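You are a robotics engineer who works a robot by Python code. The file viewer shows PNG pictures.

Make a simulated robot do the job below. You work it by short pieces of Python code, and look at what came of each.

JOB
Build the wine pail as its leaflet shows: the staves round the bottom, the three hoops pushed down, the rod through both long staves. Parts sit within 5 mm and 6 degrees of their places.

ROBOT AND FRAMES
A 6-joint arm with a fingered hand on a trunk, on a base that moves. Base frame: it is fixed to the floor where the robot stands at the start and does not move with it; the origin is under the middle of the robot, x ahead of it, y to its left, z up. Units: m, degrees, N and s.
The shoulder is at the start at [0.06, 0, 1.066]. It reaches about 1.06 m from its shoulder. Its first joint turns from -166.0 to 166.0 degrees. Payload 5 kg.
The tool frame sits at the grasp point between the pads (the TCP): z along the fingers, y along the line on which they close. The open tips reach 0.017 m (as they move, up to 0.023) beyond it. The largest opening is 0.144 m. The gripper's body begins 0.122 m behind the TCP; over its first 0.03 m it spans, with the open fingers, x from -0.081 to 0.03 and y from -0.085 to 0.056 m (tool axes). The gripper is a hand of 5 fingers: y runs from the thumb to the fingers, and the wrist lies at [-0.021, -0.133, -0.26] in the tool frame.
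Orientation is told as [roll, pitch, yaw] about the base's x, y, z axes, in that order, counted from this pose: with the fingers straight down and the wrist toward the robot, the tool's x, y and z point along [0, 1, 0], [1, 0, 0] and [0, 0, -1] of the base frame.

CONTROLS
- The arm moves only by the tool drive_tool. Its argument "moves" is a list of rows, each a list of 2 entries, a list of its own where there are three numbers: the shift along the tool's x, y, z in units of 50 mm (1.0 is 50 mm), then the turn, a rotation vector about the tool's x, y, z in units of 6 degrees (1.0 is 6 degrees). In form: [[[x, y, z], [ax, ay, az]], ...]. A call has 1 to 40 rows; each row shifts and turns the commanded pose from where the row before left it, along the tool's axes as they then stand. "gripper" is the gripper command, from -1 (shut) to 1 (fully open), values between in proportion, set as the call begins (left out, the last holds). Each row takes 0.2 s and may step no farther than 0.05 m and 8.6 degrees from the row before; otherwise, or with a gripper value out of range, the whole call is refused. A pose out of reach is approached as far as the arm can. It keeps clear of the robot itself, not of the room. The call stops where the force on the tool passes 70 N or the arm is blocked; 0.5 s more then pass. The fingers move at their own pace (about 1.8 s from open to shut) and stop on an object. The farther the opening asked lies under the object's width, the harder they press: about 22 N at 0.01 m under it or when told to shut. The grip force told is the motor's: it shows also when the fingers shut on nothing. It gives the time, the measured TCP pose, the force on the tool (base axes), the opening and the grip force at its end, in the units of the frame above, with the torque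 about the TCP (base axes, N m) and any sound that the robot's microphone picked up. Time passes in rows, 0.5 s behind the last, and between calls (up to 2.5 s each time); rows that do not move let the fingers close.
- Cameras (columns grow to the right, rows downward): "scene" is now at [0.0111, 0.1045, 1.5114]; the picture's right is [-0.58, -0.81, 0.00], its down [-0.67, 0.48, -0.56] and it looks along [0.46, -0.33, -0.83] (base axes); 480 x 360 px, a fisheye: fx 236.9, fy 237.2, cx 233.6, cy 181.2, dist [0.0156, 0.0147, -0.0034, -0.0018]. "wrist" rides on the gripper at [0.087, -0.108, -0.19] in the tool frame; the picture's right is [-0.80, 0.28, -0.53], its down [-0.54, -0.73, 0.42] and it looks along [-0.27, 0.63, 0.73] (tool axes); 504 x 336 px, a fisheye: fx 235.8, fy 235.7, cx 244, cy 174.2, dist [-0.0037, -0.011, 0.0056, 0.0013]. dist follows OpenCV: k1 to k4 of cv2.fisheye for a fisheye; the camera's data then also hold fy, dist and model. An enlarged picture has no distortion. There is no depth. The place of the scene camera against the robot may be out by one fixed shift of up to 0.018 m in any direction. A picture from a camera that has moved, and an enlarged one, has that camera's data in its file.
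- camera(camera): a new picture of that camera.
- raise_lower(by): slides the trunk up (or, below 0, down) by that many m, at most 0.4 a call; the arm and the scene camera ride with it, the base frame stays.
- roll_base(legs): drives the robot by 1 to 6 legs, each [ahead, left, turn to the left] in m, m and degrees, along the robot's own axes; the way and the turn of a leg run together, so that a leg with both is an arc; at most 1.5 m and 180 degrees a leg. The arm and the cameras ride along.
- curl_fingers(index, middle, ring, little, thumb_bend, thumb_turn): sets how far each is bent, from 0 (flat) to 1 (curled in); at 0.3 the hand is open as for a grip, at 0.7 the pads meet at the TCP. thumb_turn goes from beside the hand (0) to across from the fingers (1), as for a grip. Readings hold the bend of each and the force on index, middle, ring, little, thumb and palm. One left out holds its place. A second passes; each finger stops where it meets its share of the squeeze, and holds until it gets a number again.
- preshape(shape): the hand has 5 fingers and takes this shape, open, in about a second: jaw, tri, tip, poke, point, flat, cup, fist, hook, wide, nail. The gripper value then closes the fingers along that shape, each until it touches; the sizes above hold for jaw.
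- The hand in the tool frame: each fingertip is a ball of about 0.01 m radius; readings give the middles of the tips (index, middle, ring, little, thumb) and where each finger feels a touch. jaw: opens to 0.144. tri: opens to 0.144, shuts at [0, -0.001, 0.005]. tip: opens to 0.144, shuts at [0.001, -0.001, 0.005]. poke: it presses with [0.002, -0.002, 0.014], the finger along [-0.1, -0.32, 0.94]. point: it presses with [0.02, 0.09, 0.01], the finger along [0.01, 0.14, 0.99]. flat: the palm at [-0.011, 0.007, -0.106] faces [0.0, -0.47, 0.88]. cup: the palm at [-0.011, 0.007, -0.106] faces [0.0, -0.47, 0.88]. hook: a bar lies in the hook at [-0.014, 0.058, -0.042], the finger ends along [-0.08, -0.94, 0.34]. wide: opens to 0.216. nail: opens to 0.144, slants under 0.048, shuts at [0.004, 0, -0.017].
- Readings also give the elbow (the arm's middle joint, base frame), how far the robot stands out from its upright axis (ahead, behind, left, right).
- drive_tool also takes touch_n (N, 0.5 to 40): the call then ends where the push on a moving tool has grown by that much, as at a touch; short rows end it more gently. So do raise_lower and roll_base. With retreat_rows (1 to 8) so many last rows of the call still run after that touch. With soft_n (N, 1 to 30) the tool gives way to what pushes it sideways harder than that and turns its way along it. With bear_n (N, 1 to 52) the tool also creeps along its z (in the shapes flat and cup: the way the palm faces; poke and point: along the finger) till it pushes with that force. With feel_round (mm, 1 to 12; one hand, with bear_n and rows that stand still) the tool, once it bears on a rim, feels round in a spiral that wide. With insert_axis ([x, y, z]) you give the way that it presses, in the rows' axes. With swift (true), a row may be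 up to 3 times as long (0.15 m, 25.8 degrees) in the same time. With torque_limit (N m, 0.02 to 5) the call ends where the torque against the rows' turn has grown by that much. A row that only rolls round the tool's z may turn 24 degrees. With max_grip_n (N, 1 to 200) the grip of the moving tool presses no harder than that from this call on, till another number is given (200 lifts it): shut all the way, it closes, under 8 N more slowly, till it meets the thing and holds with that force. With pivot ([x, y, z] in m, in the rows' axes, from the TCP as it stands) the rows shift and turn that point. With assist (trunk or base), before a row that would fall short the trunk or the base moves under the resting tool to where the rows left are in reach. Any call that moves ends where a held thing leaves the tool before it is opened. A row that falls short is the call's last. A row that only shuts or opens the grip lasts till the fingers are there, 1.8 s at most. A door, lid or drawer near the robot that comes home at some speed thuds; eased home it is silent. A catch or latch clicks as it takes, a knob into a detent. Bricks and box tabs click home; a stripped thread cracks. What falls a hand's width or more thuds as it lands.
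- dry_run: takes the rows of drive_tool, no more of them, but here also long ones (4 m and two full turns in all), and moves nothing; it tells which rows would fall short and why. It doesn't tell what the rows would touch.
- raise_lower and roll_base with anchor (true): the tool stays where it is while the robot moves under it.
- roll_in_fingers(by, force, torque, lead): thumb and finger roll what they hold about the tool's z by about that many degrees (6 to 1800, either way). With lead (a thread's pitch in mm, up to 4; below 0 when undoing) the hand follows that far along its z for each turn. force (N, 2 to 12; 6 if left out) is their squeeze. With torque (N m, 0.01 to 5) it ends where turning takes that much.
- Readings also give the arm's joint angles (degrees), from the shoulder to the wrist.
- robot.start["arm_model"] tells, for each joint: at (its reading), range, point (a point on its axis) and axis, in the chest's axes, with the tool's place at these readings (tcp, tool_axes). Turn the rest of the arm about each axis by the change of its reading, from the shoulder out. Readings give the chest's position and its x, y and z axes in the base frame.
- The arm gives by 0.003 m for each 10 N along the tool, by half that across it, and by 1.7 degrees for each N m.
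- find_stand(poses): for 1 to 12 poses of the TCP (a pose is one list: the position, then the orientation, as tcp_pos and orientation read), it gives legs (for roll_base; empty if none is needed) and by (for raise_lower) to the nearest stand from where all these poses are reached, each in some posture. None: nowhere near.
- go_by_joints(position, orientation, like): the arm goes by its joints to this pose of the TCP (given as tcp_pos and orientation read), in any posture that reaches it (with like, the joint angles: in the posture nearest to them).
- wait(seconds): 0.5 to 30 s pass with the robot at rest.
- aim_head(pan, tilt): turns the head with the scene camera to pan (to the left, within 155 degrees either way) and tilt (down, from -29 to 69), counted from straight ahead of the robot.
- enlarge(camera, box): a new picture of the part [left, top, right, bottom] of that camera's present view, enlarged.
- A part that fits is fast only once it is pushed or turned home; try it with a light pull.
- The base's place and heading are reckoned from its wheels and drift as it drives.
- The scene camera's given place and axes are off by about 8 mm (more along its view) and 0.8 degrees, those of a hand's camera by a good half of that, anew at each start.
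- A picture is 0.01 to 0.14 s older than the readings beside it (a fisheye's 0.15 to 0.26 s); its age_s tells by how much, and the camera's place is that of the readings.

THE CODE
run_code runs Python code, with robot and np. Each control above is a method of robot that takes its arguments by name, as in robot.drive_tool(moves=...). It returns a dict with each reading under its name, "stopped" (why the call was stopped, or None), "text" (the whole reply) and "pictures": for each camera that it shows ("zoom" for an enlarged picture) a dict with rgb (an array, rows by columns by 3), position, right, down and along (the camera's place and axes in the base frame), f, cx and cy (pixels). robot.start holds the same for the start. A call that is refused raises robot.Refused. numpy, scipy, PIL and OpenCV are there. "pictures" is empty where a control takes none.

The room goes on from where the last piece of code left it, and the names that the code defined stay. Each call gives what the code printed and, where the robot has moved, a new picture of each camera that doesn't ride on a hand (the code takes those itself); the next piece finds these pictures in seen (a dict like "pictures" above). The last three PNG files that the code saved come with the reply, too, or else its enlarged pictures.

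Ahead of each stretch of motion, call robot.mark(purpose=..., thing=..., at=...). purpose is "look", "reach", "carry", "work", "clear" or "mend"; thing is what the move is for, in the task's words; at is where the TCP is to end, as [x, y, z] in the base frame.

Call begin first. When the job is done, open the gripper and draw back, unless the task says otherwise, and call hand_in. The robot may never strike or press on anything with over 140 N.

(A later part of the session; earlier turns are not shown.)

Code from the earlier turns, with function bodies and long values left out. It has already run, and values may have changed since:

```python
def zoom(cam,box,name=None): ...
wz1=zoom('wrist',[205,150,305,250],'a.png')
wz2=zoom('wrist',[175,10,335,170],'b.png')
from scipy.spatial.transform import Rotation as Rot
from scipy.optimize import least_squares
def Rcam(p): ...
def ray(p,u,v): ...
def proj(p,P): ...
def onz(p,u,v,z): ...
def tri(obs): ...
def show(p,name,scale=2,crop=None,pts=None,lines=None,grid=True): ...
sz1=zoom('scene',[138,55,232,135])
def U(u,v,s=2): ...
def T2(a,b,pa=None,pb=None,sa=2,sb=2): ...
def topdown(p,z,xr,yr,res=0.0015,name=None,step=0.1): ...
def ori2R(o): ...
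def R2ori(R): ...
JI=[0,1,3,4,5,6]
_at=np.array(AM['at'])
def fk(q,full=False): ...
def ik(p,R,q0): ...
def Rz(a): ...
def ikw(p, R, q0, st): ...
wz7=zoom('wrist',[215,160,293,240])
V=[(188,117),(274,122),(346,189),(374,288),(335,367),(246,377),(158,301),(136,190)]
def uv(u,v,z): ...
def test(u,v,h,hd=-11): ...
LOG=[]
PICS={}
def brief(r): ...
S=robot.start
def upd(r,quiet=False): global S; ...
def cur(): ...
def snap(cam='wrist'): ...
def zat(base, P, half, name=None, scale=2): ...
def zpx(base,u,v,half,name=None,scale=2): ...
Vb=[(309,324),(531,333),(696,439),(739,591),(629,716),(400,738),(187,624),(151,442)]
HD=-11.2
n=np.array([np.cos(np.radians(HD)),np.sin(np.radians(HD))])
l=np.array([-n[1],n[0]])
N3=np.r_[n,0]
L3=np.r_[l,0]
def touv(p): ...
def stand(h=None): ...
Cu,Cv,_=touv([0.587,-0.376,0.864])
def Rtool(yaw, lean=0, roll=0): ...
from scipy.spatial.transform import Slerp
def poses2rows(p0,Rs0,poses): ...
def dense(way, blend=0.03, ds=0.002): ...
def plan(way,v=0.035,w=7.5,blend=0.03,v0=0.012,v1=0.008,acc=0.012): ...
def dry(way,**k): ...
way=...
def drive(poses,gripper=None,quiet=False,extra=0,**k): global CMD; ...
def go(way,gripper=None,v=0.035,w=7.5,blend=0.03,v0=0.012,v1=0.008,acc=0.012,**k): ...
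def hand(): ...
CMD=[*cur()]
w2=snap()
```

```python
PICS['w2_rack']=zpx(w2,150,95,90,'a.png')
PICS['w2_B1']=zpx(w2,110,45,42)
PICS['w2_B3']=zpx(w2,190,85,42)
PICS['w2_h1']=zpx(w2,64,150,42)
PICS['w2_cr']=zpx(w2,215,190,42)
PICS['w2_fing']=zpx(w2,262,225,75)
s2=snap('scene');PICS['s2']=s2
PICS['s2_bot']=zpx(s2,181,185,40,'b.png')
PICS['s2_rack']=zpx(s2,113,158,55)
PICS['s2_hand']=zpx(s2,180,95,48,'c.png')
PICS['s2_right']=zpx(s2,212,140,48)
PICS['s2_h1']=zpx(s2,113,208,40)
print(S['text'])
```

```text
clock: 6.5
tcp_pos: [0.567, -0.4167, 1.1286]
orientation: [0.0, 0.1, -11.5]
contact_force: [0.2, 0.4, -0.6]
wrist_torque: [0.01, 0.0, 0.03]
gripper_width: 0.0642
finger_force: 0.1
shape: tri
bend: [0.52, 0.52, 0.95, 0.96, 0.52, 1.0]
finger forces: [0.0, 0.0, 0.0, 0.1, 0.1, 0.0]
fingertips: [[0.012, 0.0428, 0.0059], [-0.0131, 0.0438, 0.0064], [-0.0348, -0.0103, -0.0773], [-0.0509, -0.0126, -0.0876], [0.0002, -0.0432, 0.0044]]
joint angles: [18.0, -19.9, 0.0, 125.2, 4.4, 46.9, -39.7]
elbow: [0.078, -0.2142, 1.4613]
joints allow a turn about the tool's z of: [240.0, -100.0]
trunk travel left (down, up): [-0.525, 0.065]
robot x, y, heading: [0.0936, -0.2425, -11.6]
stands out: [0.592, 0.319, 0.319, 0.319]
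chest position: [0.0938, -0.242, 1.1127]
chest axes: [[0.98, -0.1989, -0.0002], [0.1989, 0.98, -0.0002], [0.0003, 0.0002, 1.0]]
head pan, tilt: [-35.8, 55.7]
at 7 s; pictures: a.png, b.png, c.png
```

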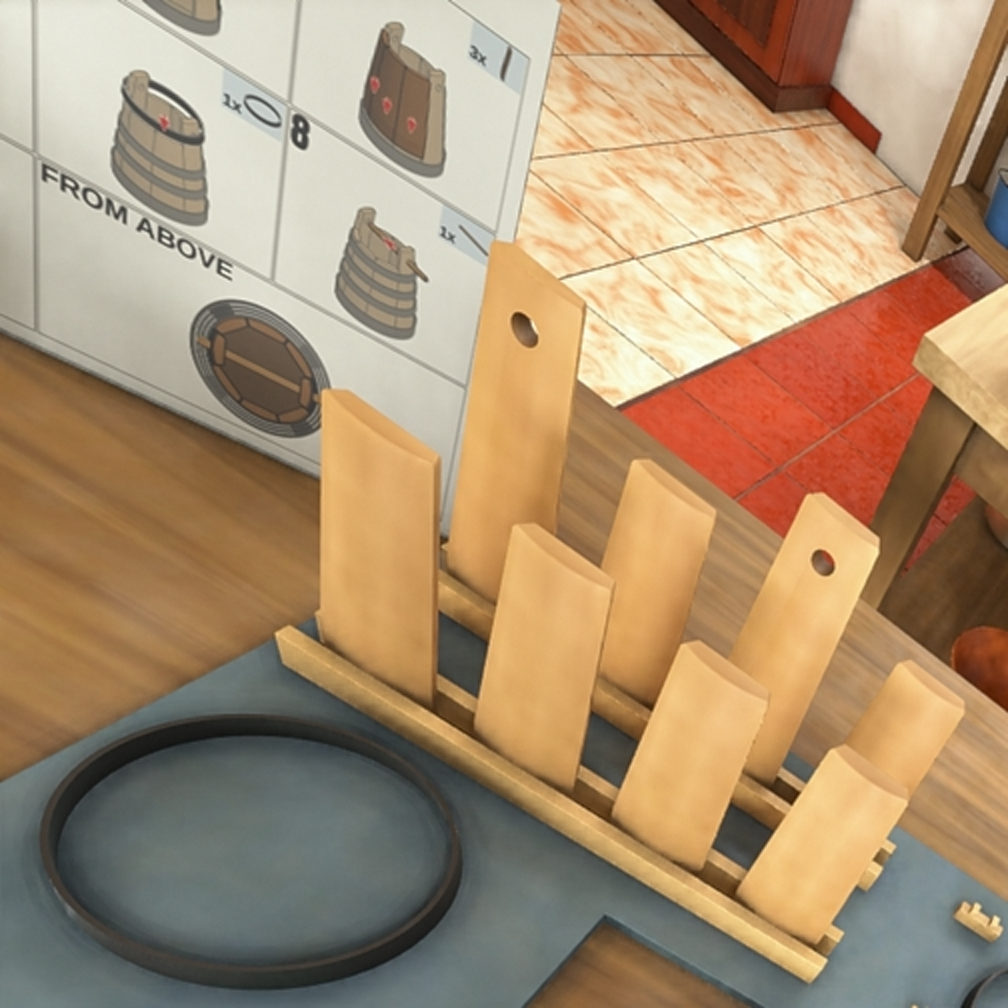

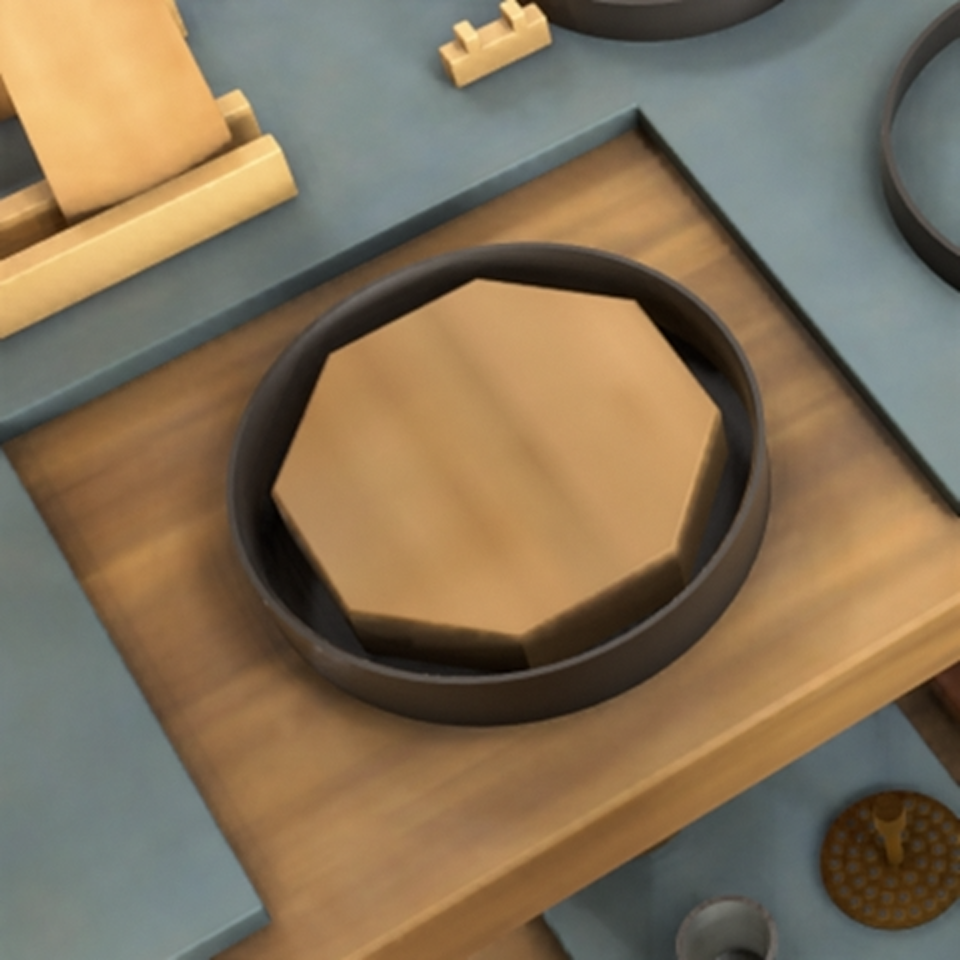

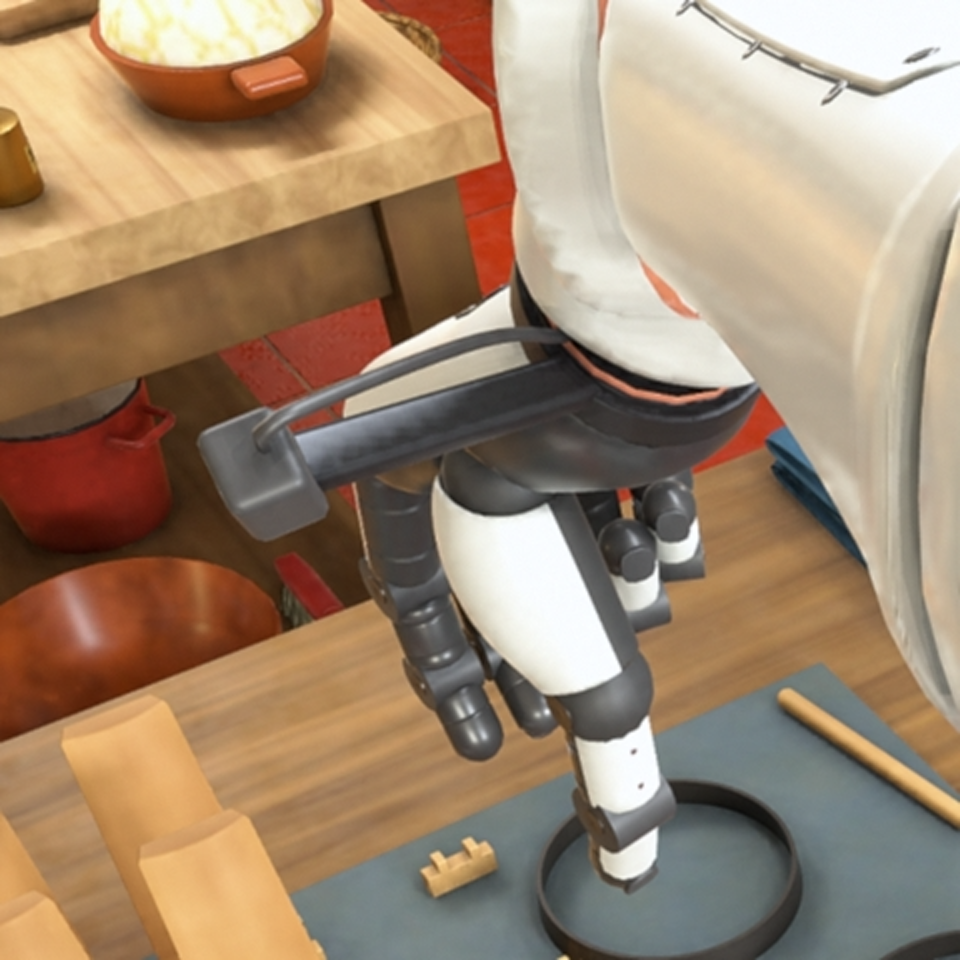

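```python
for k,p in (('w0_bot',wz1),('w0_rack',wz2)):
    p['tcp']=np.array(robot.start['tcp_pos']);p['Rt']=ori2R(robot.start['orientation']);p['cam']='wrist';PICS[k]=p
sz1['cam']='scene';PICS['s0_rack']=sz1
OBS=[]  # (pic key, point name, u, v)
def add(key,d,s=2):
    for nme,(u,v) in d.items(): OBS.append((key,nme,*U(u,v,s)))
add('w0_bot',{f'O{i}':V[i] for i in range(8)},1)
add('w1_bot',{f'O{i}':Vb[i] for i in range(8)})
add('w2_bot',{f'O{i}':x for i,x in enumerate([(428,198),(646,150),(819,247),(876,434),(782,631),(556,727),(330,627),(285,395)])})
add('s2_bot',{f'O{i}':x for i,x in enumerate([(329,353),(478,279),(635,300),(721,413),(675,551),(521,636),(348,610),(274,491)])})
add('w0_rack',dict(h1=(478,263),h3=(714,516),F1L=(333,304),F1R=(406,377),F2L=(465,443),F2R=(537,516),F3L=(594,575),F3R=(665,642),N1=(391,864)))
add('w1_rack',dict(h1=(459,41),h3=(783,317),F1L=(230,52),F1R=(352,141),F2L=(437,218),F2R=(546,293),F3L=(620,362),F3R=(714,428),N1=(575,711),N2=(929,947),F4L=(783,490),F4R=(865,548)))
add('w2_rack',dict(h1=(524,329),h3=(823,562),F1L=(323,391),F1R=(434,465),F2L=(513,526),F2R=(611,588),F3L=(680,645),F3R=(766,701),N1=(606,915),F4L=(833,748),F4R=(906,799)))
add('w1_bot',dict(N1=(323,80),N2=(997,531)))
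add('s2_bot',dict(N2=(638,106)))
add('s1_rack',dict(h1=(160,417),h3=(517,287),F1L=(177,582),F2L=(369,505),F3L=(547,435),F4L=(710,370),N1=(759,694)))
add('s0_rack',dict(h1=(165,303),h3=(550,220),F1L=(171,481),F2L=(375,430),F3L=(570,384),F4L=(755,341),N1=(716,768)))
CAL={'w':np.zeros(6),'s':np.zeros(6),'view':{}}
def vkey(k): return k.split('_')[0]
def corr(p,w=None,s=None,dv=None,key=None):
    w=CAL['w'] if w is None else w; s=CAL['s'] if s is None else s
    q=dict(p);Rc=Rcam(p);o=np.array(p['position'],float)
    if p['cam']=='wrist':
        o=o+p['Rt']@w[:3];Rc=Rc@Rot.from_rotvec(w[3:]).as_matrix();c=p['tcp']
    else:
        o=o+s[:3];Rc=Rc@Rot.from_rotvec(s[3:]).as_matrix();c=o
    if dv is None and key is not None: dv=CAL['view'].get(vkey(key))
    if dv is not None:
        Rd=Rot.from_rotvec(dv[3:]).as_matrix();o=c+Rd@(o-c)+dv[:3];Rc=Rd@Rc
    q['position']=o;q['right'],q['down'],q['along']=Rc.T
    return q
def C_(k): return corr(PICS[k],key=k)
PT={}
def BA(verbose=True,extra=None):
    names=sorted({o[1] for o in OBS if not o[1].startswith('@')});views=sorted({vkey(o[0]) for o in OBS})
    for nme in names:
        if nme not in PT: PT[nme]=tri([(C_(k),u,v) for k,m,u,v in OBS if m==nme])[0]
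    keys=sorted({o[0] for o in OBS})
    grp={k:[o for o in OBS if o[0]==k] for k in keys}
    x0=np.r_[CAL['w'],CAL['s'],np.concatenate([CAL['view'].get(v,np.zeros(6)) for v in views]),np.concatenate([PT[m] for m in names])]
    nv=len(views)
    def f(x,ret=False):
        w,s=x[:6],x[6:12];dv={v:x[12+6*i:18+6*i] for i,v in enumerate(views)}
        X=dict(zip(names,x[12+6*nv:].reshape(-1,3)));res=[];rr={}
        for k in keys:
            q=corr(PICS[k],w,s,dv[vkey(k)]);g=grp[k]
            Pw=np.array([X[o[1]] for o in g])
            e=(proj(q,Pw)-np.array([o[2:] for o in g]));rr[k]=(g,e)
            res.append((e/np.maximum(0.7,q['f']*0.0005)).ravel())
        res+=[w[:3]/0.004,w[3:]/np.radians(0.45),s[:3]/0.012,s[3:]/np.radians(0.8)]
        for v in views:
            sg=np.r_[[0.0006]*3,[np.radians(0.12)]*3]
            if v in('w0','s0'): sg=np.r_[0.006,0.006,0.001,np.radians([0.12,0.12,0.5])]
            res.append(dv[v]/sg)
        if extra: res.append(extra(w,s,dv,X))
        return rr if ret else np.concatenate(res)
    sol=least_squares(f,x0,loss='soft_l1',f_scale=2,x_scale=0.001)
    x=sol.x;CAL['w'],CAL['s']=x[:6],x[6:12]
    for i,v in enumerate(views):CAL['view'][v]=x[12+6*i:18+6*i]
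    PT.update(dict(zip(names,x[12+6*nv:].reshape(-1,3))))
    cov=np.linalg.inv(sol.jac.T@sol.jac);sd=np.sqrt(np.diag(cov))
    if verbose:
        F=lambda a:np.r_[a[:3]*1000,np.degrees(a[3:])].round(2)
        print('w',F(CAL['w']),'sd',F(sd[:6]));print('s',F(CAL['s']),'sd',F(sd[6:12]))
        for v in views:print(v,F(CAL['view'][v]))
        for k,(g,e) in f(x,True).items():
            print(k,'rms %.2f'%np.sqrt((e**2).mean()),[(o[1],ee.round(1)) for o,ee in zip(g,e) if np.abs(ee).max()>1.8])
        for i,m in enumerate(names):print(m,touv(PT[m]),(sd[12+6*nv+3*i:][:3]*1000).round(1))
BA()
```

```text
code19:61: RuntimeWarning: invalid value encountered in sqrt
  cov=np.linalg.inv(sol.jac.T@sol.jac);sd=np.sqrt(np.diag(cov))
w [ 2.66 -0.39  2.6  -0.4  -0.08 -0.03] sd [4.28 3.79 4.29 0.31 0.25 0.26]
s [   0.39 -188.23   53.26   -4.82   -6.67   -8.34] sd [4.5  4.31 5.79 0.43 0.4  0.44]
s0 [-7.74 59.83  0.6   0.03 -1.13 -4.78]
s1 [ 0.48  0.43 -0.4   0.75 -0.01 -0.22]
s2 [ -0.4   -0.66   0.24 -14.24   2.62  27.98]
w0 [ 1.15  1.94 -0.13 -0.03  0.09 -0.01]
w1 [ 0.22  0.25  0.1   0.04 -0.09 -0.06]
w2 [-0.23 -0.21 -0.11 -0.04  0.02  0.04]
s0_rack rms 1.92 [('h1', array([ 0.4, -2.6])), ('h3', array([ 1.7, -5.5])), ('F2L', array([-0.7,  2. ]))]
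s1_rack rms 6.21 [('h1', array([13., -9.])), ('h3', array([ 3.2, -0.4])), ('F1L', array([ 5. , -5.5])), ('F3L', array([-5.4,  6.4])), ('F4L', array([-5.8,  9.2])), ('N1', array([-5.8, -0.6]))]
s2_bot rms 6.96 [('O0', array([-7.7, -2.2])), ('O1', array([-10.7,  -3.2])), ('O2', array([-7.8, -0.6])), ('O4', array([10.2,  0.5])), ('O5', array([17.2,  1.7])), ('O6', array([14.3,  3.1]))]
w0_bot rms 0.73 []
w0_rack rms 1.28 [('h1', array([-3.3, -0.9])), ('h3', array([-2.3, -1.6]))]
w1_bot rms 0.62 []
w1_rack rms 0.97 [('F2L', array([ 0.7, -2.1])), ('F4L', array([ 1.9, -0.2]))]
w2_bot rms 0.65 []
w2_rack rms 0.84 [('F3L', array([2. , 0.3]))]
F1L [0.8313 0.074  1.0074] [5.3 5.3 5.5]
F1R [0.8356 0.0289 1.0064] [5.2 5.2 5.5]
F2L [ 0.8302 -0.0131  1.0085] [5.1 5.1 5.4]
F2R [ 0.8359 -0.0574  1.0067] [5.1 5.  5.3]
F3L [ 0.831  -0.0986  1.0082] [5.  5.  5.3]
F3R [ 0.8329 -0.1443  1.0088] [4.9 4.9 5.2]
F4L [ 0.8356 -0.1839  1.006 ] [5.  4.9 5.2]
F4R [ 0.8317 -0.2302  1.01  ] [4.9 4.9 5.2]
N1 [ 0.767  -0.1224  0.8382] [5.2 5.1 5.4]
N2 [ 546572.807    21530.8623 -674570.0034] [nan nan nan]
O0 [ 0.675  -0.1862  0.8579] [4.9 4.9 5. ]
O1 [ 0.7141 -0.2257  0.8578] [4.9 4.9 5. ]
O2 [ 0.7141 -0.2806  0.8578] [4.9 4.9 5. ]
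O3 [ 0.6744 -0.3194  0.8587] [4.9 4.8 4.9]
O4 [ 0.6193 -0.3182  0.8591] [4.8 4.7 4.9]
O5 [ 0.5804 -0.279   0.8598] [4.7 4.7 4.8]
O6 [ 0.5808 -0.224   0.8578] [4.7 4.8 4.8]
O7 [ 0.6194 -0.1859  0.8578] [4.8 4.8 4.9]
h1 [0.9301 0.0558 1.0264] [5.9 5.4 5.7]
h3 [ 0.93   -0.1184  1.0275] [5.6 5.1 5.6]
at 7 s; pictures: none, as the robot has not moved
```

```python
OBS=[o for o in OBS if not(o[0]=='s2_bot' and o[1].startswith('O'))]
add('s2_bot',{f'O{(i+1)%8}':x for i,x in enumerate([(329,353),(478,279),(635,300),(721,413),(675,551),(521,636),(348,610),(274,491)])})
CAL={'w':np.zeros(6),'s':np.zeros(6),'view':{}};PT={}
BA()
show(PICS['s2_rack'],'a.png');show(PICS['w2_B1'],'b.png');show(PICS['w2_B3'],'c.png')
```

```text
w [ 1.11  1.43  0.15 -0.21 -0.29  0.2 ] sd [3.86 3.93 3.81 0.27 0.23 0.24]
s [-13.76  -8.22   1.4    0.85  -0.35  -0.17] sd [4.99 5.18 5.09 0.29 0.31 0.29]
s0 [ 2.69 -2.12 -0.49  0.06  0.04  0.02]
s1 [ 0.01 -0.06  0.03 -0.04 -0.05 -0.06]
s2 [-0.07  0.06  0.14 -0.04  0.01  0.07]
w0 [ 0.39  3.13  0.39 -0.04 -0.01 -0.12]
w1 [ 0.03  0.02 -0.03  0.05  0.   -0.04]
w2 [-0.01 -0.03 -0.11  0.02  0.02  0.03]
s0_rack rms 0.41 []
s1_rack rms 0.37 []
s2_bot rms 0.76 []
w0_bot rms 0.50 []
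w0_rack rms 0.64 []
w1_bot rms 0.54 []
w1_rack rms 0.65 []
w2_bot rms 0.57 []
w2_rack rms 0.40 []
F1L [0.836  0.0768 1.0104] [5.2 4.8 4.9]
F1R [0.8385 0.0302 1.0106] [5.2 4.7 4.9]
F2L [ 0.8355 -0.0096  1.0103] [5.  4.6 4.8]
F2R [ 0.8389 -0.0563  1.0102] [5.  4.6 4.8]
F3L [ 0.8348 -0.0962  1.0103] [4.9 4.5 4.7]
F3R [ 0.836  -0.1434  1.0118] [4.9 4.5 4.7]
F4L [ 0.8365 -0.1827  1.0091] [4.9 4.5 4.7]
F4R [ 0.8348 -0.2296  1.0125] [5.  4.5 4.8]
N1 [ 0.7701 -0.1204  0.8415] [5.1 4.6 4.9]
N2 [ 0.7718 -0.3692  0.8378] [5.5 4.5 5.3]
O0 [ 0.6781 -0.1842  0.8596] [4.8 4.4 4.5]
O1 [ 0.7175 -0.2238  0.8595] [4.9 4.4 4.6]
O2 [ 0.7174 -0.2788  0.8589] [4.9 4.4 4.6]
O3 [ 0.6777 -0.3178  0.8593] [4.8 4.3 4.5]
O4 [ 0.6226 -0.3173  0.8584] [4.7 4.3 4.5]
O5 [ 0.5834 -0.2777  0.8594] [4.7 4.3 4.4]
O6 [ 0.5836 -0.2226  0.8586] [4.7 4.3 4.4]
O7 [ 0.6225 -0.1841  0.8592] [4.7 4.3 4.5]
h1 [0.9297 0.0532 1.034 ] [5.5 4.9 5. ]
h3 [ 0.9283 -0.1205  1.0339] [5.3 4.6 4.9]
at 7 s; pictures: a.png, b.png, c.png
```

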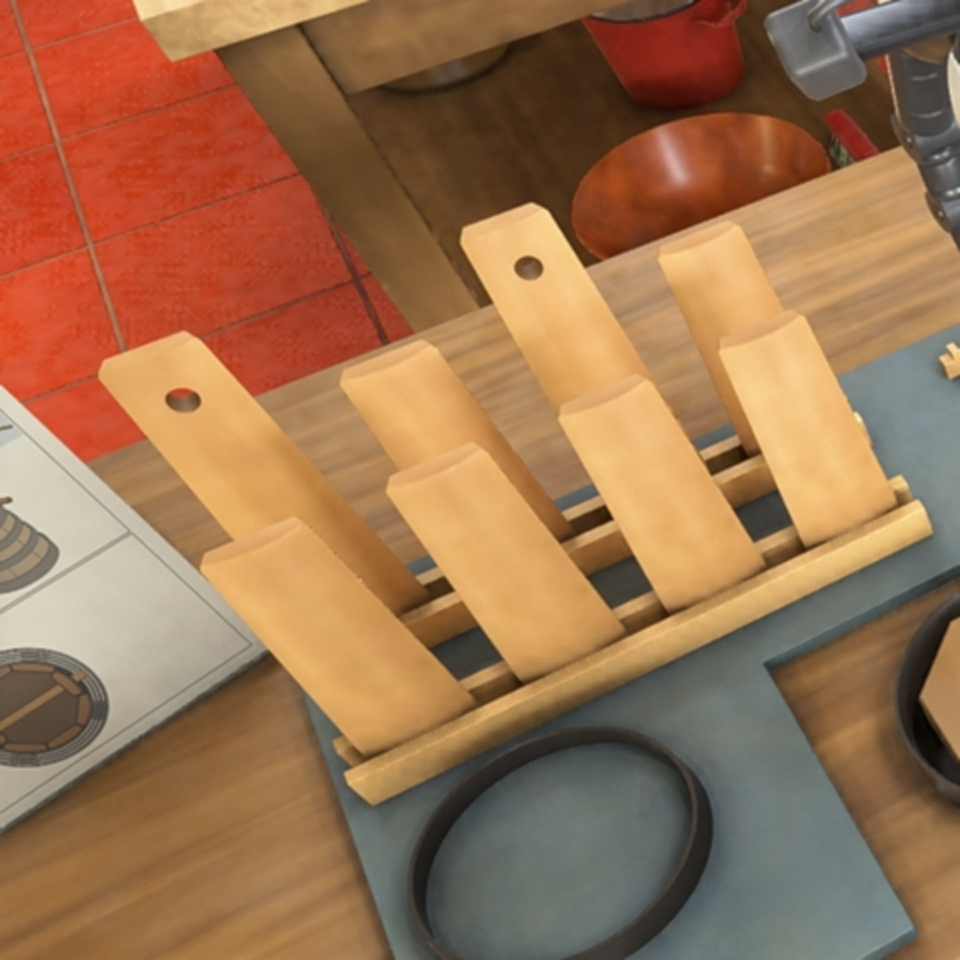

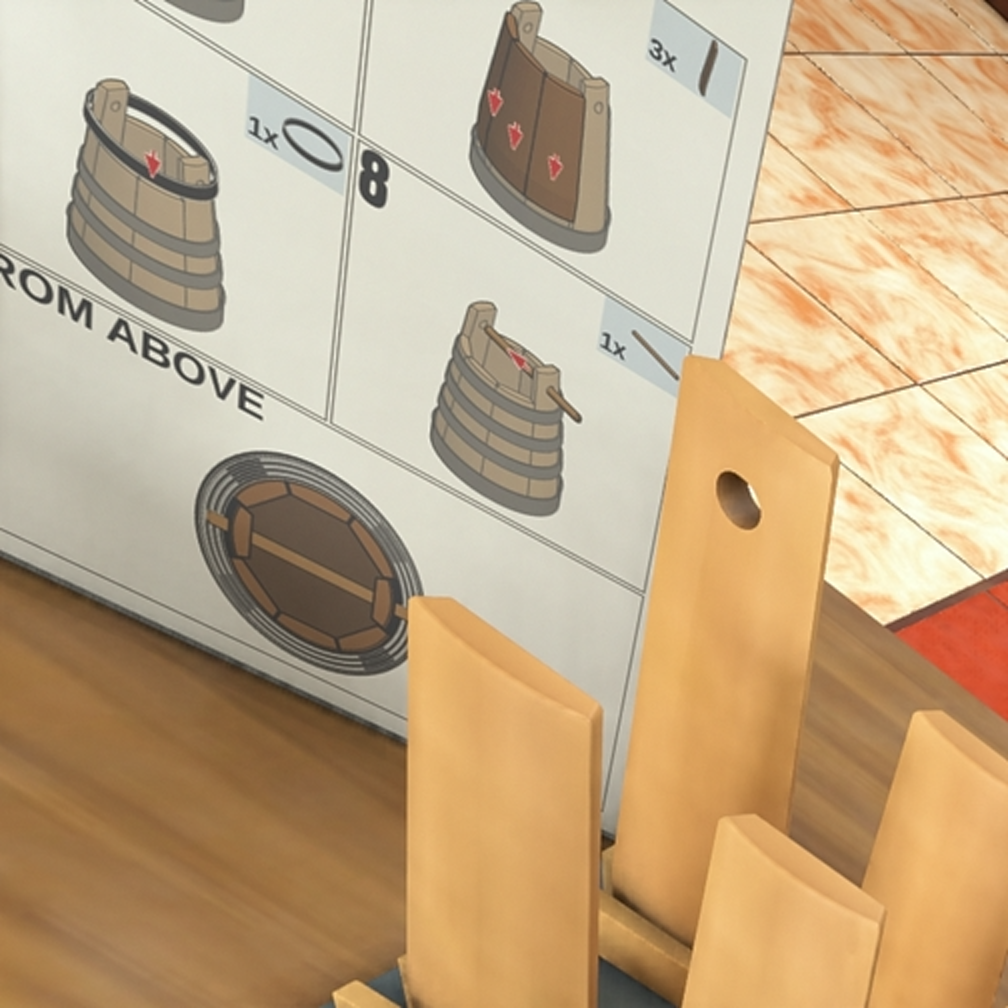

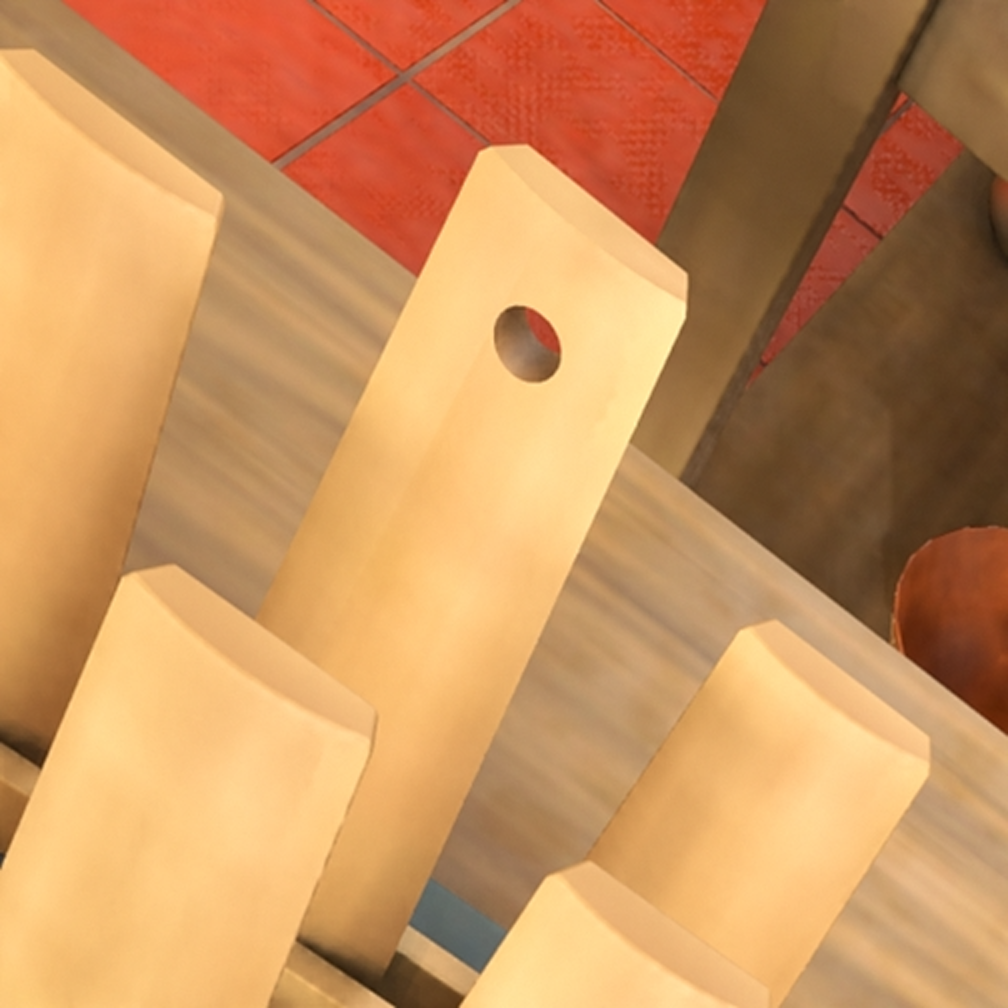

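```python
from scipy.ndimage import map_coordinates,gaussian_filter
def circ(c,r,a0=0,a1=360,m=90):
    a=np.radians(np.linspace(a0,a1,m));return np.array(c)+r*(np.outer(np.cos(a),N3)+np.outer(np.sin(a),L3))
OC=np.mean([PT[f'O{i}'] for i in range(8)],0);print(touv(OC),[round(np.linalg.norm(PT[f'O{i}']-OC),4) for i in range(8)])
def gam(p,g=0.55):
    q=dict(p);q['rgb']=(255*(p['rgb']/255.)**g).astype(np.uint8);return q
# hand-picked rim points (2x pictures)
rim_out={'w2_bot':[(203,470),(212,395),(238,322),(291,240),(400,146),(500,109),(590,99),(700,112),(800,163),(880,251),(920,350),(925,420),(905,525),(850,627),(760,722),(650,779),(530,794),(420,779),(330,738)],
 'w1_bot':[(66,500),(85,422),(160,336),(260,290),(380,274),(500,289),(620,335),(720,410),(775,490),(790,565)]}
rim_in={'w2_bot':[(213,470),(247,322),(590,107),(916,400),(530,783)],'w1_bot':[(76,500),(380,281),(783,565),(470,789)]}
foot={'w1_bot':[(470,838),(350,823),(240,780),(150,708),(600,812),(680,770)],'s2_bot':[(490,726),(400,712),(600,705),(700,642),(755,565)]}
def fitcirc(D,x0,fix={}):
    def f(x):
        x=x.copy()
        for i,v in fix.items():x[i]=v
        r=[]
        for k,pts in D.items():
            p=C_(k)
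            for a in pts:
                P=onz(p,*U(*a),x[2]);r.append(np.hypot(*(P[:2]-x[:2]))-x[3])
        return np.array(r)
    s=least_squares(f,x0);x=s.x
    for i,v in fix.items():x[i]=v
    return x,s.fun
x,e=fitcirc(rim_out,np.r_[OC,0.087]);print(touv(x[:3]),x[3],(e*1000).round(1));RO=x
x,e=fitcirc(rim_in,RO.copy(),{0:RO[0],1:RO[1],2:RO[2]});print(x[3],(e*1000).round(1));RI=x[3]
x,e=fitcirc(foot,RO.copy(),{0:RO[0],1:RO[1]});print(x[2:],(e*1000).round(1));RF=x
Ls=[circ(RO[:3],RO[3]),circ(RO[:3],RI),circ(RF[:3],RF[3])]
show(gam(C_('w2_bot')),'a.png',lines=Ls[:2]);show(gam(C_('w1_bot')),'b.png',lines=Ls)
pf=C_('w2_fing');tips=pf['tcp']+np.array(S['fingertips'])@pf['Rt'].T
def ballring(p,c,r=0.01):
    d=c-p['position'];d/=np.linalg.norm(d);a=np.cross(d,[0,0,1.]);a/=np.linalg.norm(a);b=np.cross(d,a);t=np.linspace(0,2*np.pi,40)
    return c+r*(np.outer(np.cos(t),a)+np.outer(np.sin(t),b))
show(pf,'c.png',lines=[ballring(pf,t) for t in tips],pts=tips)
```

```text
[ 0.6503 -0.2508  0.8591] [np.float64(0.0721), np.float64(0.0724), np.float64(0.0727), np.float64(0.0724), np.float64(0.072), np.float64(0.0722), np.float64(0.0725), np.float64(0.0723)]
[ 0.6506 -0.2506  0.8583] 0.08685554720859043 [-0.6 -0.4 -0.3 -0.2  0.8  0.1 -0.5  0.3  0.  -0.   0.3 -0.1 -0.7 -1.1  0.2  0.7 -0.2  0.3  0.8 -0.1 -0.1  0.1  0.2  0.2 -0.2 -0.3  0.1  0.7  0.2]
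0.08445352993794247 [-0.1  0.3 -0.4 -0.3 -0.   0.4  0.   0.4 -0.3]
[0.8284 0.0852] [ 0.7  0.2  0.1 -0.2 -0.1  0.1 -0.5 -1.4  0.3  0.5  0.4]
at 7 s; pictures: a.png, b.png, c.png
```

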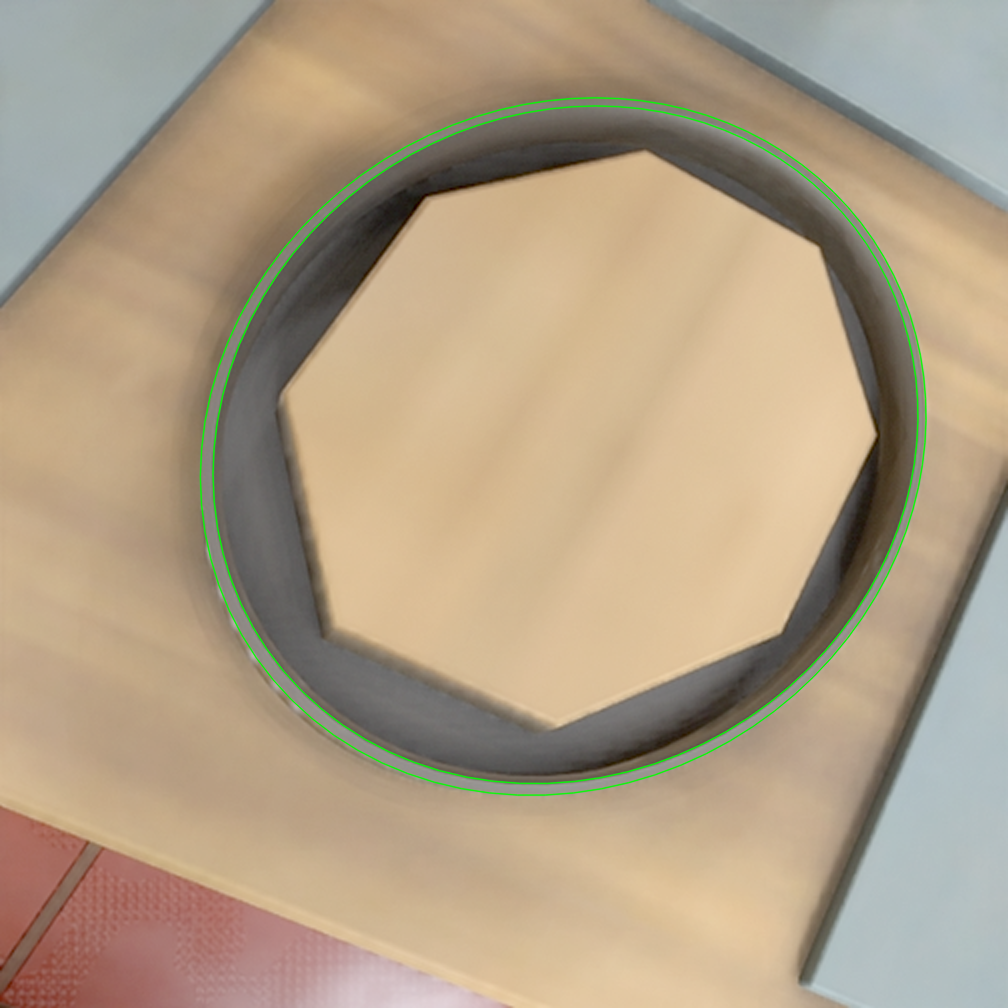

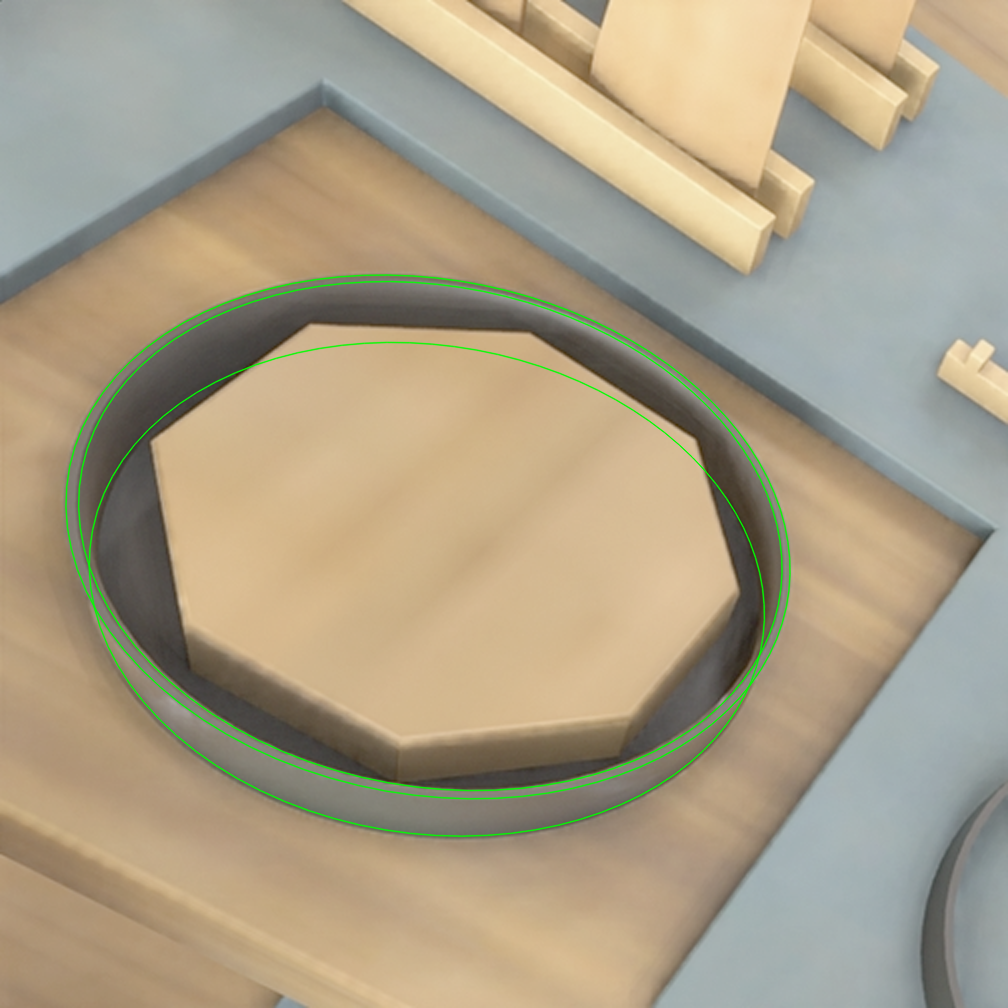

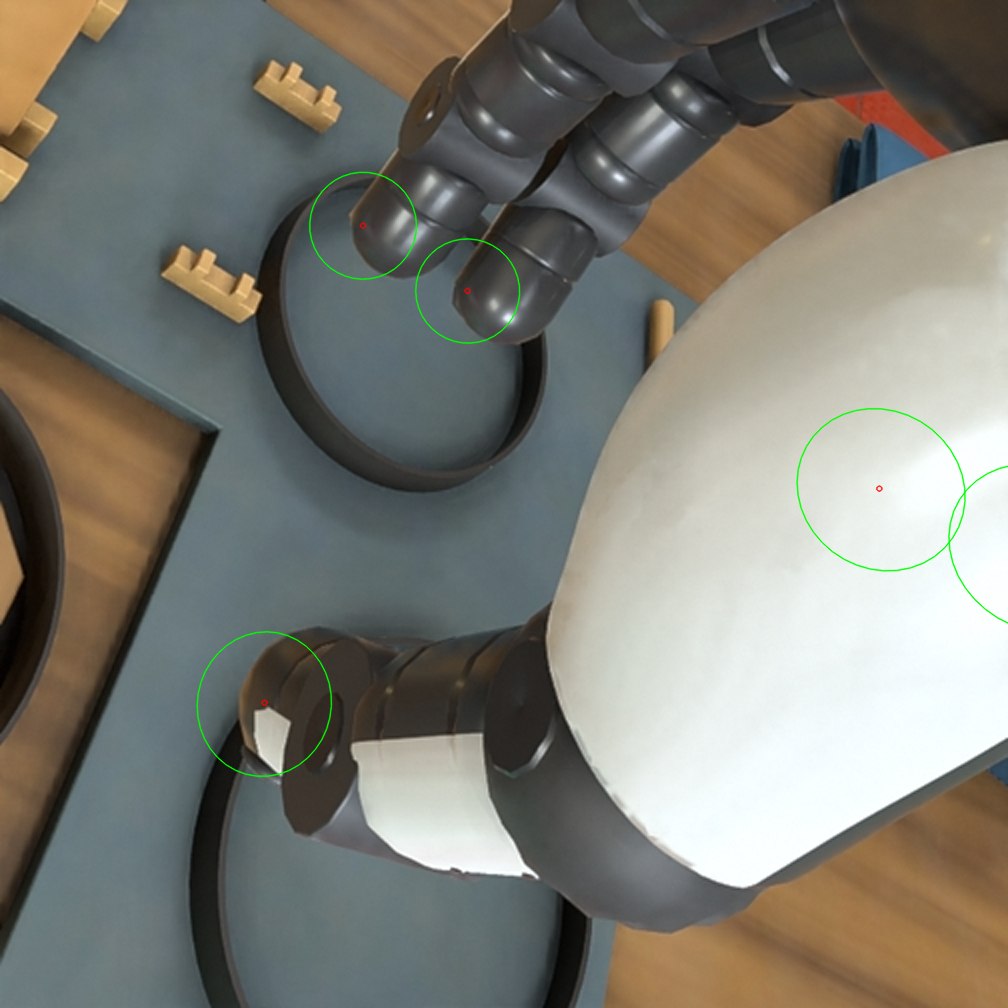

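```python
PICS['w2_tips']=zpx(w2,258,192,30,'a.png');PICS['w2_th']=zpx(w2,238,268,30,'b.png')
PICS['s2_tips']=zpx(s2,186,120,22,'c.png')
TIPS={'w2':np.array(S['fingertips']),'w1':np.array(LOG[0]['fingertips']),'w0':np.array(robot.start['fingertips']),'s2':np.array(S['fingertips'])}
```

```text
at 7 s; pictures: a.png, b.png, c.png
```

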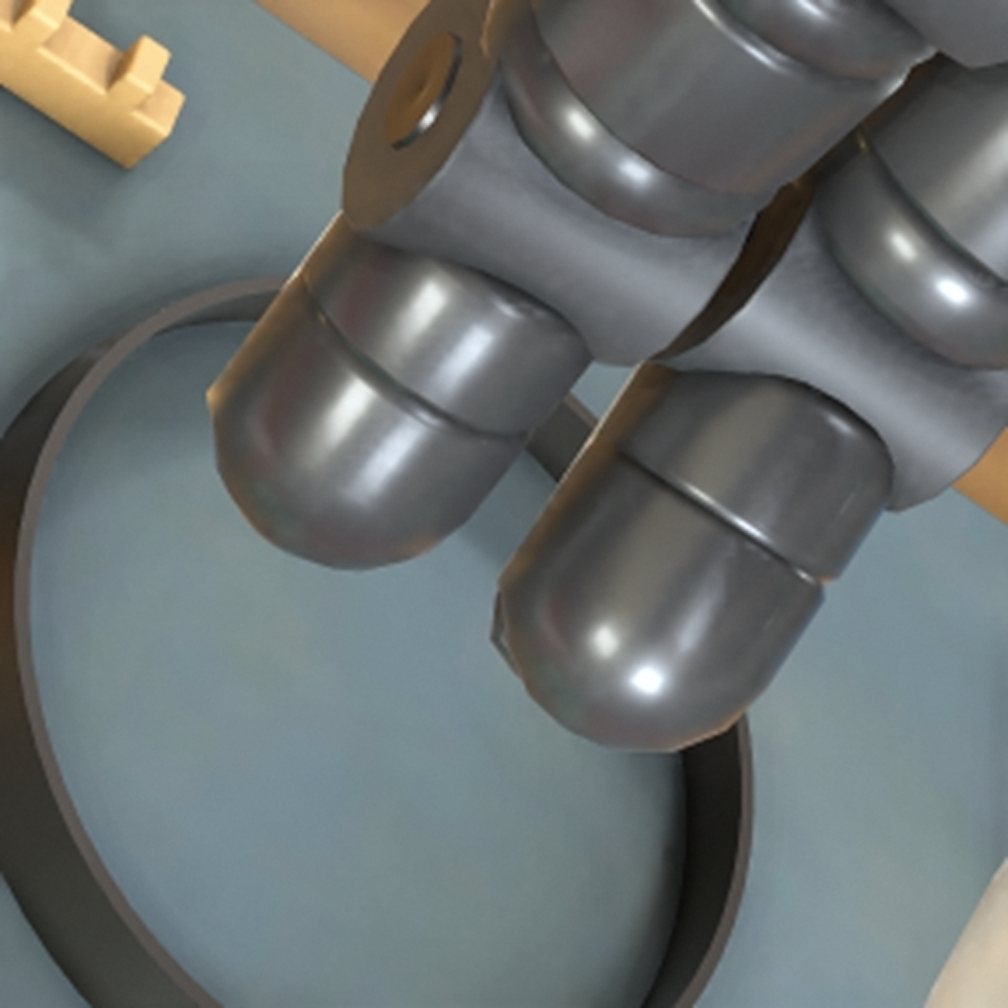

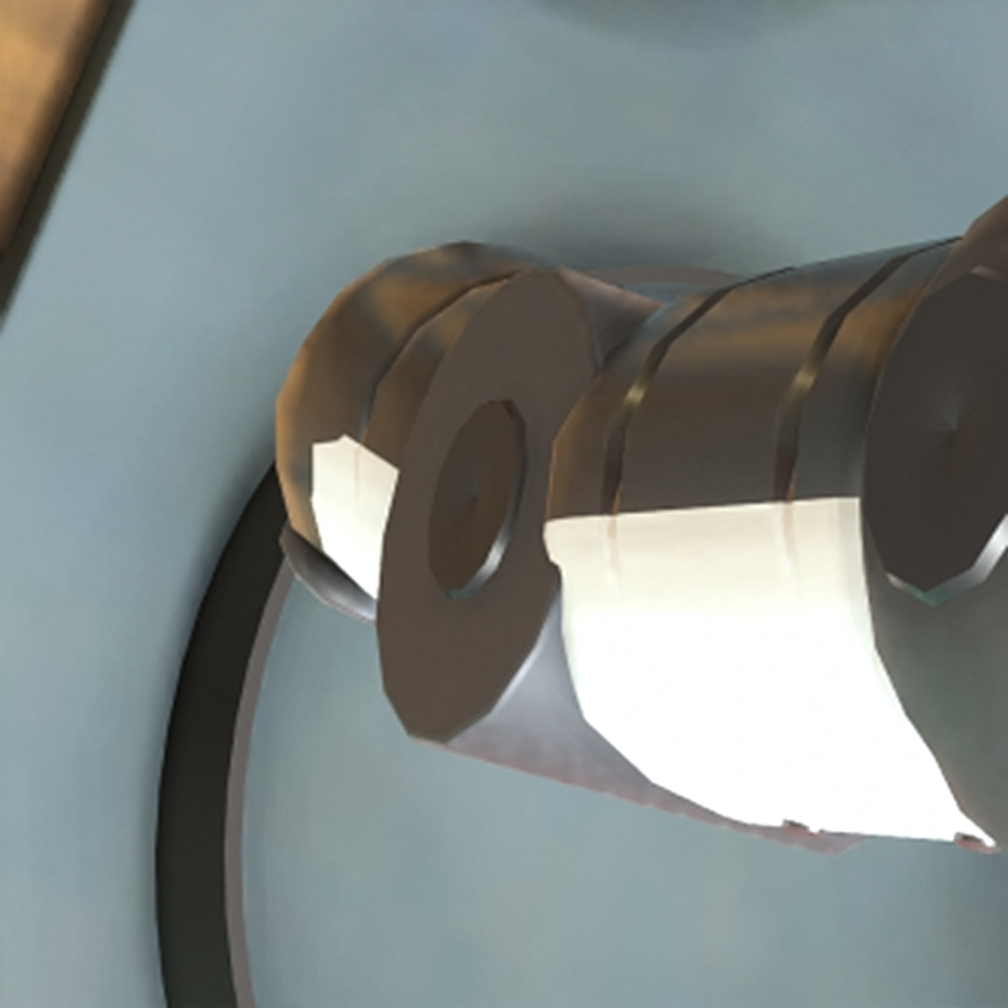

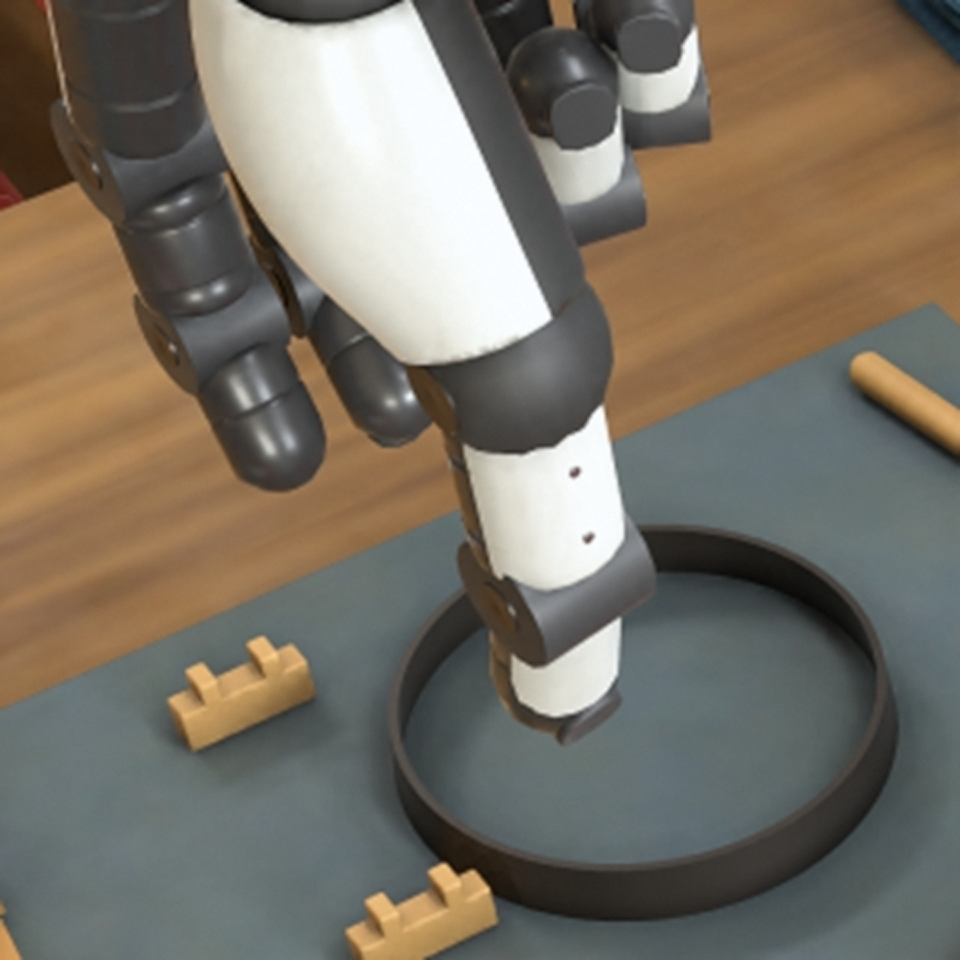

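```python
PICS['w0_tips']=wz7;wz7['tcp']=PICS['w0_bot']['tcp'];wz7['Rt']=PICS['w0_bot']['Rt'];wz7['cam']='wrist'
BALL=[('w2_tips',0,[(217,460),(255,525),(300,558),(355,571),(420,555),(470,513)]),
('w2_tips',1,[(530,690),(575,733),(630,752),(680,750),(740,715),(775,672)]),
('w2_th',4,[(277,410),(300,350),(340,293),(400,255),(460,241),(281,480)]),
('w1_rod',0,[(386,600),(395,650),(425,683),(470,696),(395,557)]),
('w1_rod',1,[(565,750),(592,797),(650,821),(710,808)]),
('w1_rod',2,[(767,825),(785,872),(830,905),(870,909)]),
('s2_tips',0,[(240,475),(275,491),(305,484),(325,450)]),
('s2_tips',1,[(357,425),(385,445),(415,440)]),
]
def ballres(w,s,dv,X,ret=False):
    r=[]
    for k,i,pts in BALL:
        p=PICS[k];q=corr(p,w,s,dv[vkey(k)] if p['cam']=='scene' else np.zeros(6))
        c=p['tcp']+p['Rt']@TIPS[vkey(k)][i]
        e=[]
        for a in pts:
            o,d=ray(q,*U(*a));e.append(np.linalg.norm(np.cross(d,c-o))-0.0098)
        r.append(np.array(e))
    if ret:return r
    return np.concatenate(r)/0.001
BA(extra=ballres)
for b,e in zip(BALL,ballres(CAL['w'],CAL['s'],CAL['view'],None,True)):print(b[:2],(e*1000).round(1))
```

```text
w [ 4.87  1.08  6.74 -0.24 -0.45  0.18] sd [1.21 1.23 1.78 0.26 0.21 0.2 ]
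s [-9.59 -5.82  2.8   0.37 -0.18 -0.38] sd [3.56 3.38 3.36 0.26 0.29 0.26]
s0 [ 2.77 -0.65 -0.46  0.09 -0.   -0.06]
s1 [ 0.   -0.09 -0.09 -0.05  0.   -0.07]
s2 [-0.05  0.09  0.27 -0.03  0.01  0.08]
w0 [ 1.25  2.77  1.15 -0.05 -0.04 -0.1 ]
w1 [ 0.3  -0.05  0.08  0.03 -0.02 -0.06]
w2 [ 0.11 -0.16  0.11  0.01 -0.    0.02]
s0_rack rms 0.50 []
s1_rack rms 0.45 []
s2_bot rms 0.72 []
w0_bot rms 0.52 []
w0_rack rms 0.63 []
w1_bot rms 0.55 []
w1_rack rms 0.68 []
w2_bot rms 0.55 []
w2_rack rms 0.41 []
F1L [0.8352 0.0815 1.0038] [3.1 2.  2.8]
F1R [0.8376 0.0347 1.004 ] [3.2 1.9 2.8]
F2L [ 0.8348 -0.005   1.0037] [2.9 1.7 2.6]
F2R [ 0.838  -0.0518  1.0035] [3.  1.6 2.6]
F3L [ 0.8341 -0.0917  1.0036] [2.7 1.5 2.5]
F3R [ 0.8352 -0.1389  1.005 ] [2.8 1.4 2.4]
F4L [ 0.8357 -0.1783  1.0025] [2.7 1.4 2.4]
F4R [ 0.834  -0.2251  1.0057] [2.9 1.4 2.6]
N1 [ 0.7687 -0.1159  0.835 ] [2.8 1.6 3. ]
N2 [ 0.7703 -0.3645  0.8313] [3.3 1.8 3.7]
O0 [ 0.6771 -0.1797  0.8531] [2.2 1.4 2.6]
O1 [ 0.7164 -0.2191  0.8529] [2.3 1.4 2.6]
O2 [ 0.7164 -0.2741  0.8523] [2.3 1.4 2.6]
O3 [ 0.6767 -0.3132  0.8529] [2.1 1.4 2.6]
O4 [ 0.6216 -0.3127  0.852 ] [2.  1.4 2.6]
O5 [ 0.5824 -0.2733  0.8533] [1.9 1.4 2.6]
O6 [ 0.5826 -0.2181  0.8524] [2.  1.4 2.6]
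O7 [ 0.6214 -0.1796  0.8529] [2.1 1.4 2.6]
h1 [0.9287 0.0578 1.0271] [3.6 2.  2.9]
h3 [ 0.9275 -0.1159  1.0269] [3.3 1.6 2.6]
('w2_tips', 0) [-0.3  0.2  0.7  1.   0.9  0.7]
('w2_tips', 1) [0.3 0.8 1.1 1.2 0.9 0.8]
('w2_th', 4) [0.6 0.4 0.5 0.7 1.1 0.6]
('w1_rod', 0) [-0.3 -0.5 -0.9 -1.3  0.5]
('w1_rod', 1) [-0.3 -0.8 -1.2 -0.6]
('w1_rod', 2) [-0.1 -0.5 -0.7 -0.8]
('s2_tips', 0) [-0.4  0.   0.3 -0.1]
('s2_tips', 1) [0.1 1.3 0.9]
at 7 s; pictures: none, as the robot has not moved
```

```python
def sync(g=0.7):
    global CMD
    p,R=cur()
    CMD=[CMD[0]+g*(p-CMD[0]),Rot.from_rotvec(g*Rot.from_matrix(R@CMD[1].T).as_rotvec()).as_matrix()@CMD[1]]
sync(0.8)
r=go([(uv(.90,.02,1.125),Rtool(0)),(uv(.935,.058,1.095),Rtool(0))],gripper=-0.45,v=0.04);hand()
w3=snap();PICS['w3']=w3;show(w3,'a.png')
PICS['w3_B1']=zat(w3,uv(.935,.058,1.04),45,'b.png')
PICS['w3_B3']=zat(w3,uv(.89,-.05,1.0),70,'c.png')
```

```text
{'stopped': None, 'clock': 10.5, 'tcp_pos': [0.9285, -0.1241, 1.0973], 'orientation': [0.1, -0.1, -11.0], 'contact_force': [0.2, -0.3, 0.2], 'wrist_torque': [0.02, 0.0, -0.02], 'gripper_width': 0.041, 'finger_force': 0.1, 'joint angles': [-23.2, 36.6, 0.0, 61.1, -33.2, 57.0, 15.4], 'chest position': [0.095, -0.2413, 1.1132]}
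   joints allow a turn about the tool's z of : [40.0, -70.0]
rows 15 uvz [0.9349 0.0586 1.0973] err mm [0.0413 0.6137 2.3   ] deg [ 0.0789 -0.1174  0.2001]
{'shape': 'tri', 'bend': [0.59, 0.59, 0.95, 0.96, 0.58, 1.0], 'finger forces': [0.1, 0.0, 0.0, 0.0, 0.0, 0.0], 'fingertips': [[0.0127, 0.0299, 0.0045], [-0.0127, 0.0297, 0.0055], [-0.0358, -0.01, -0.0787], [-0.0517, -0.0112, -0.088], [-0.0001, -0.0311, 0.0041]], 'gripper_width': 0.041, 'finger_force': 0.1}
at 10 s; pictures: scene, a.png, b.png, c.png
```

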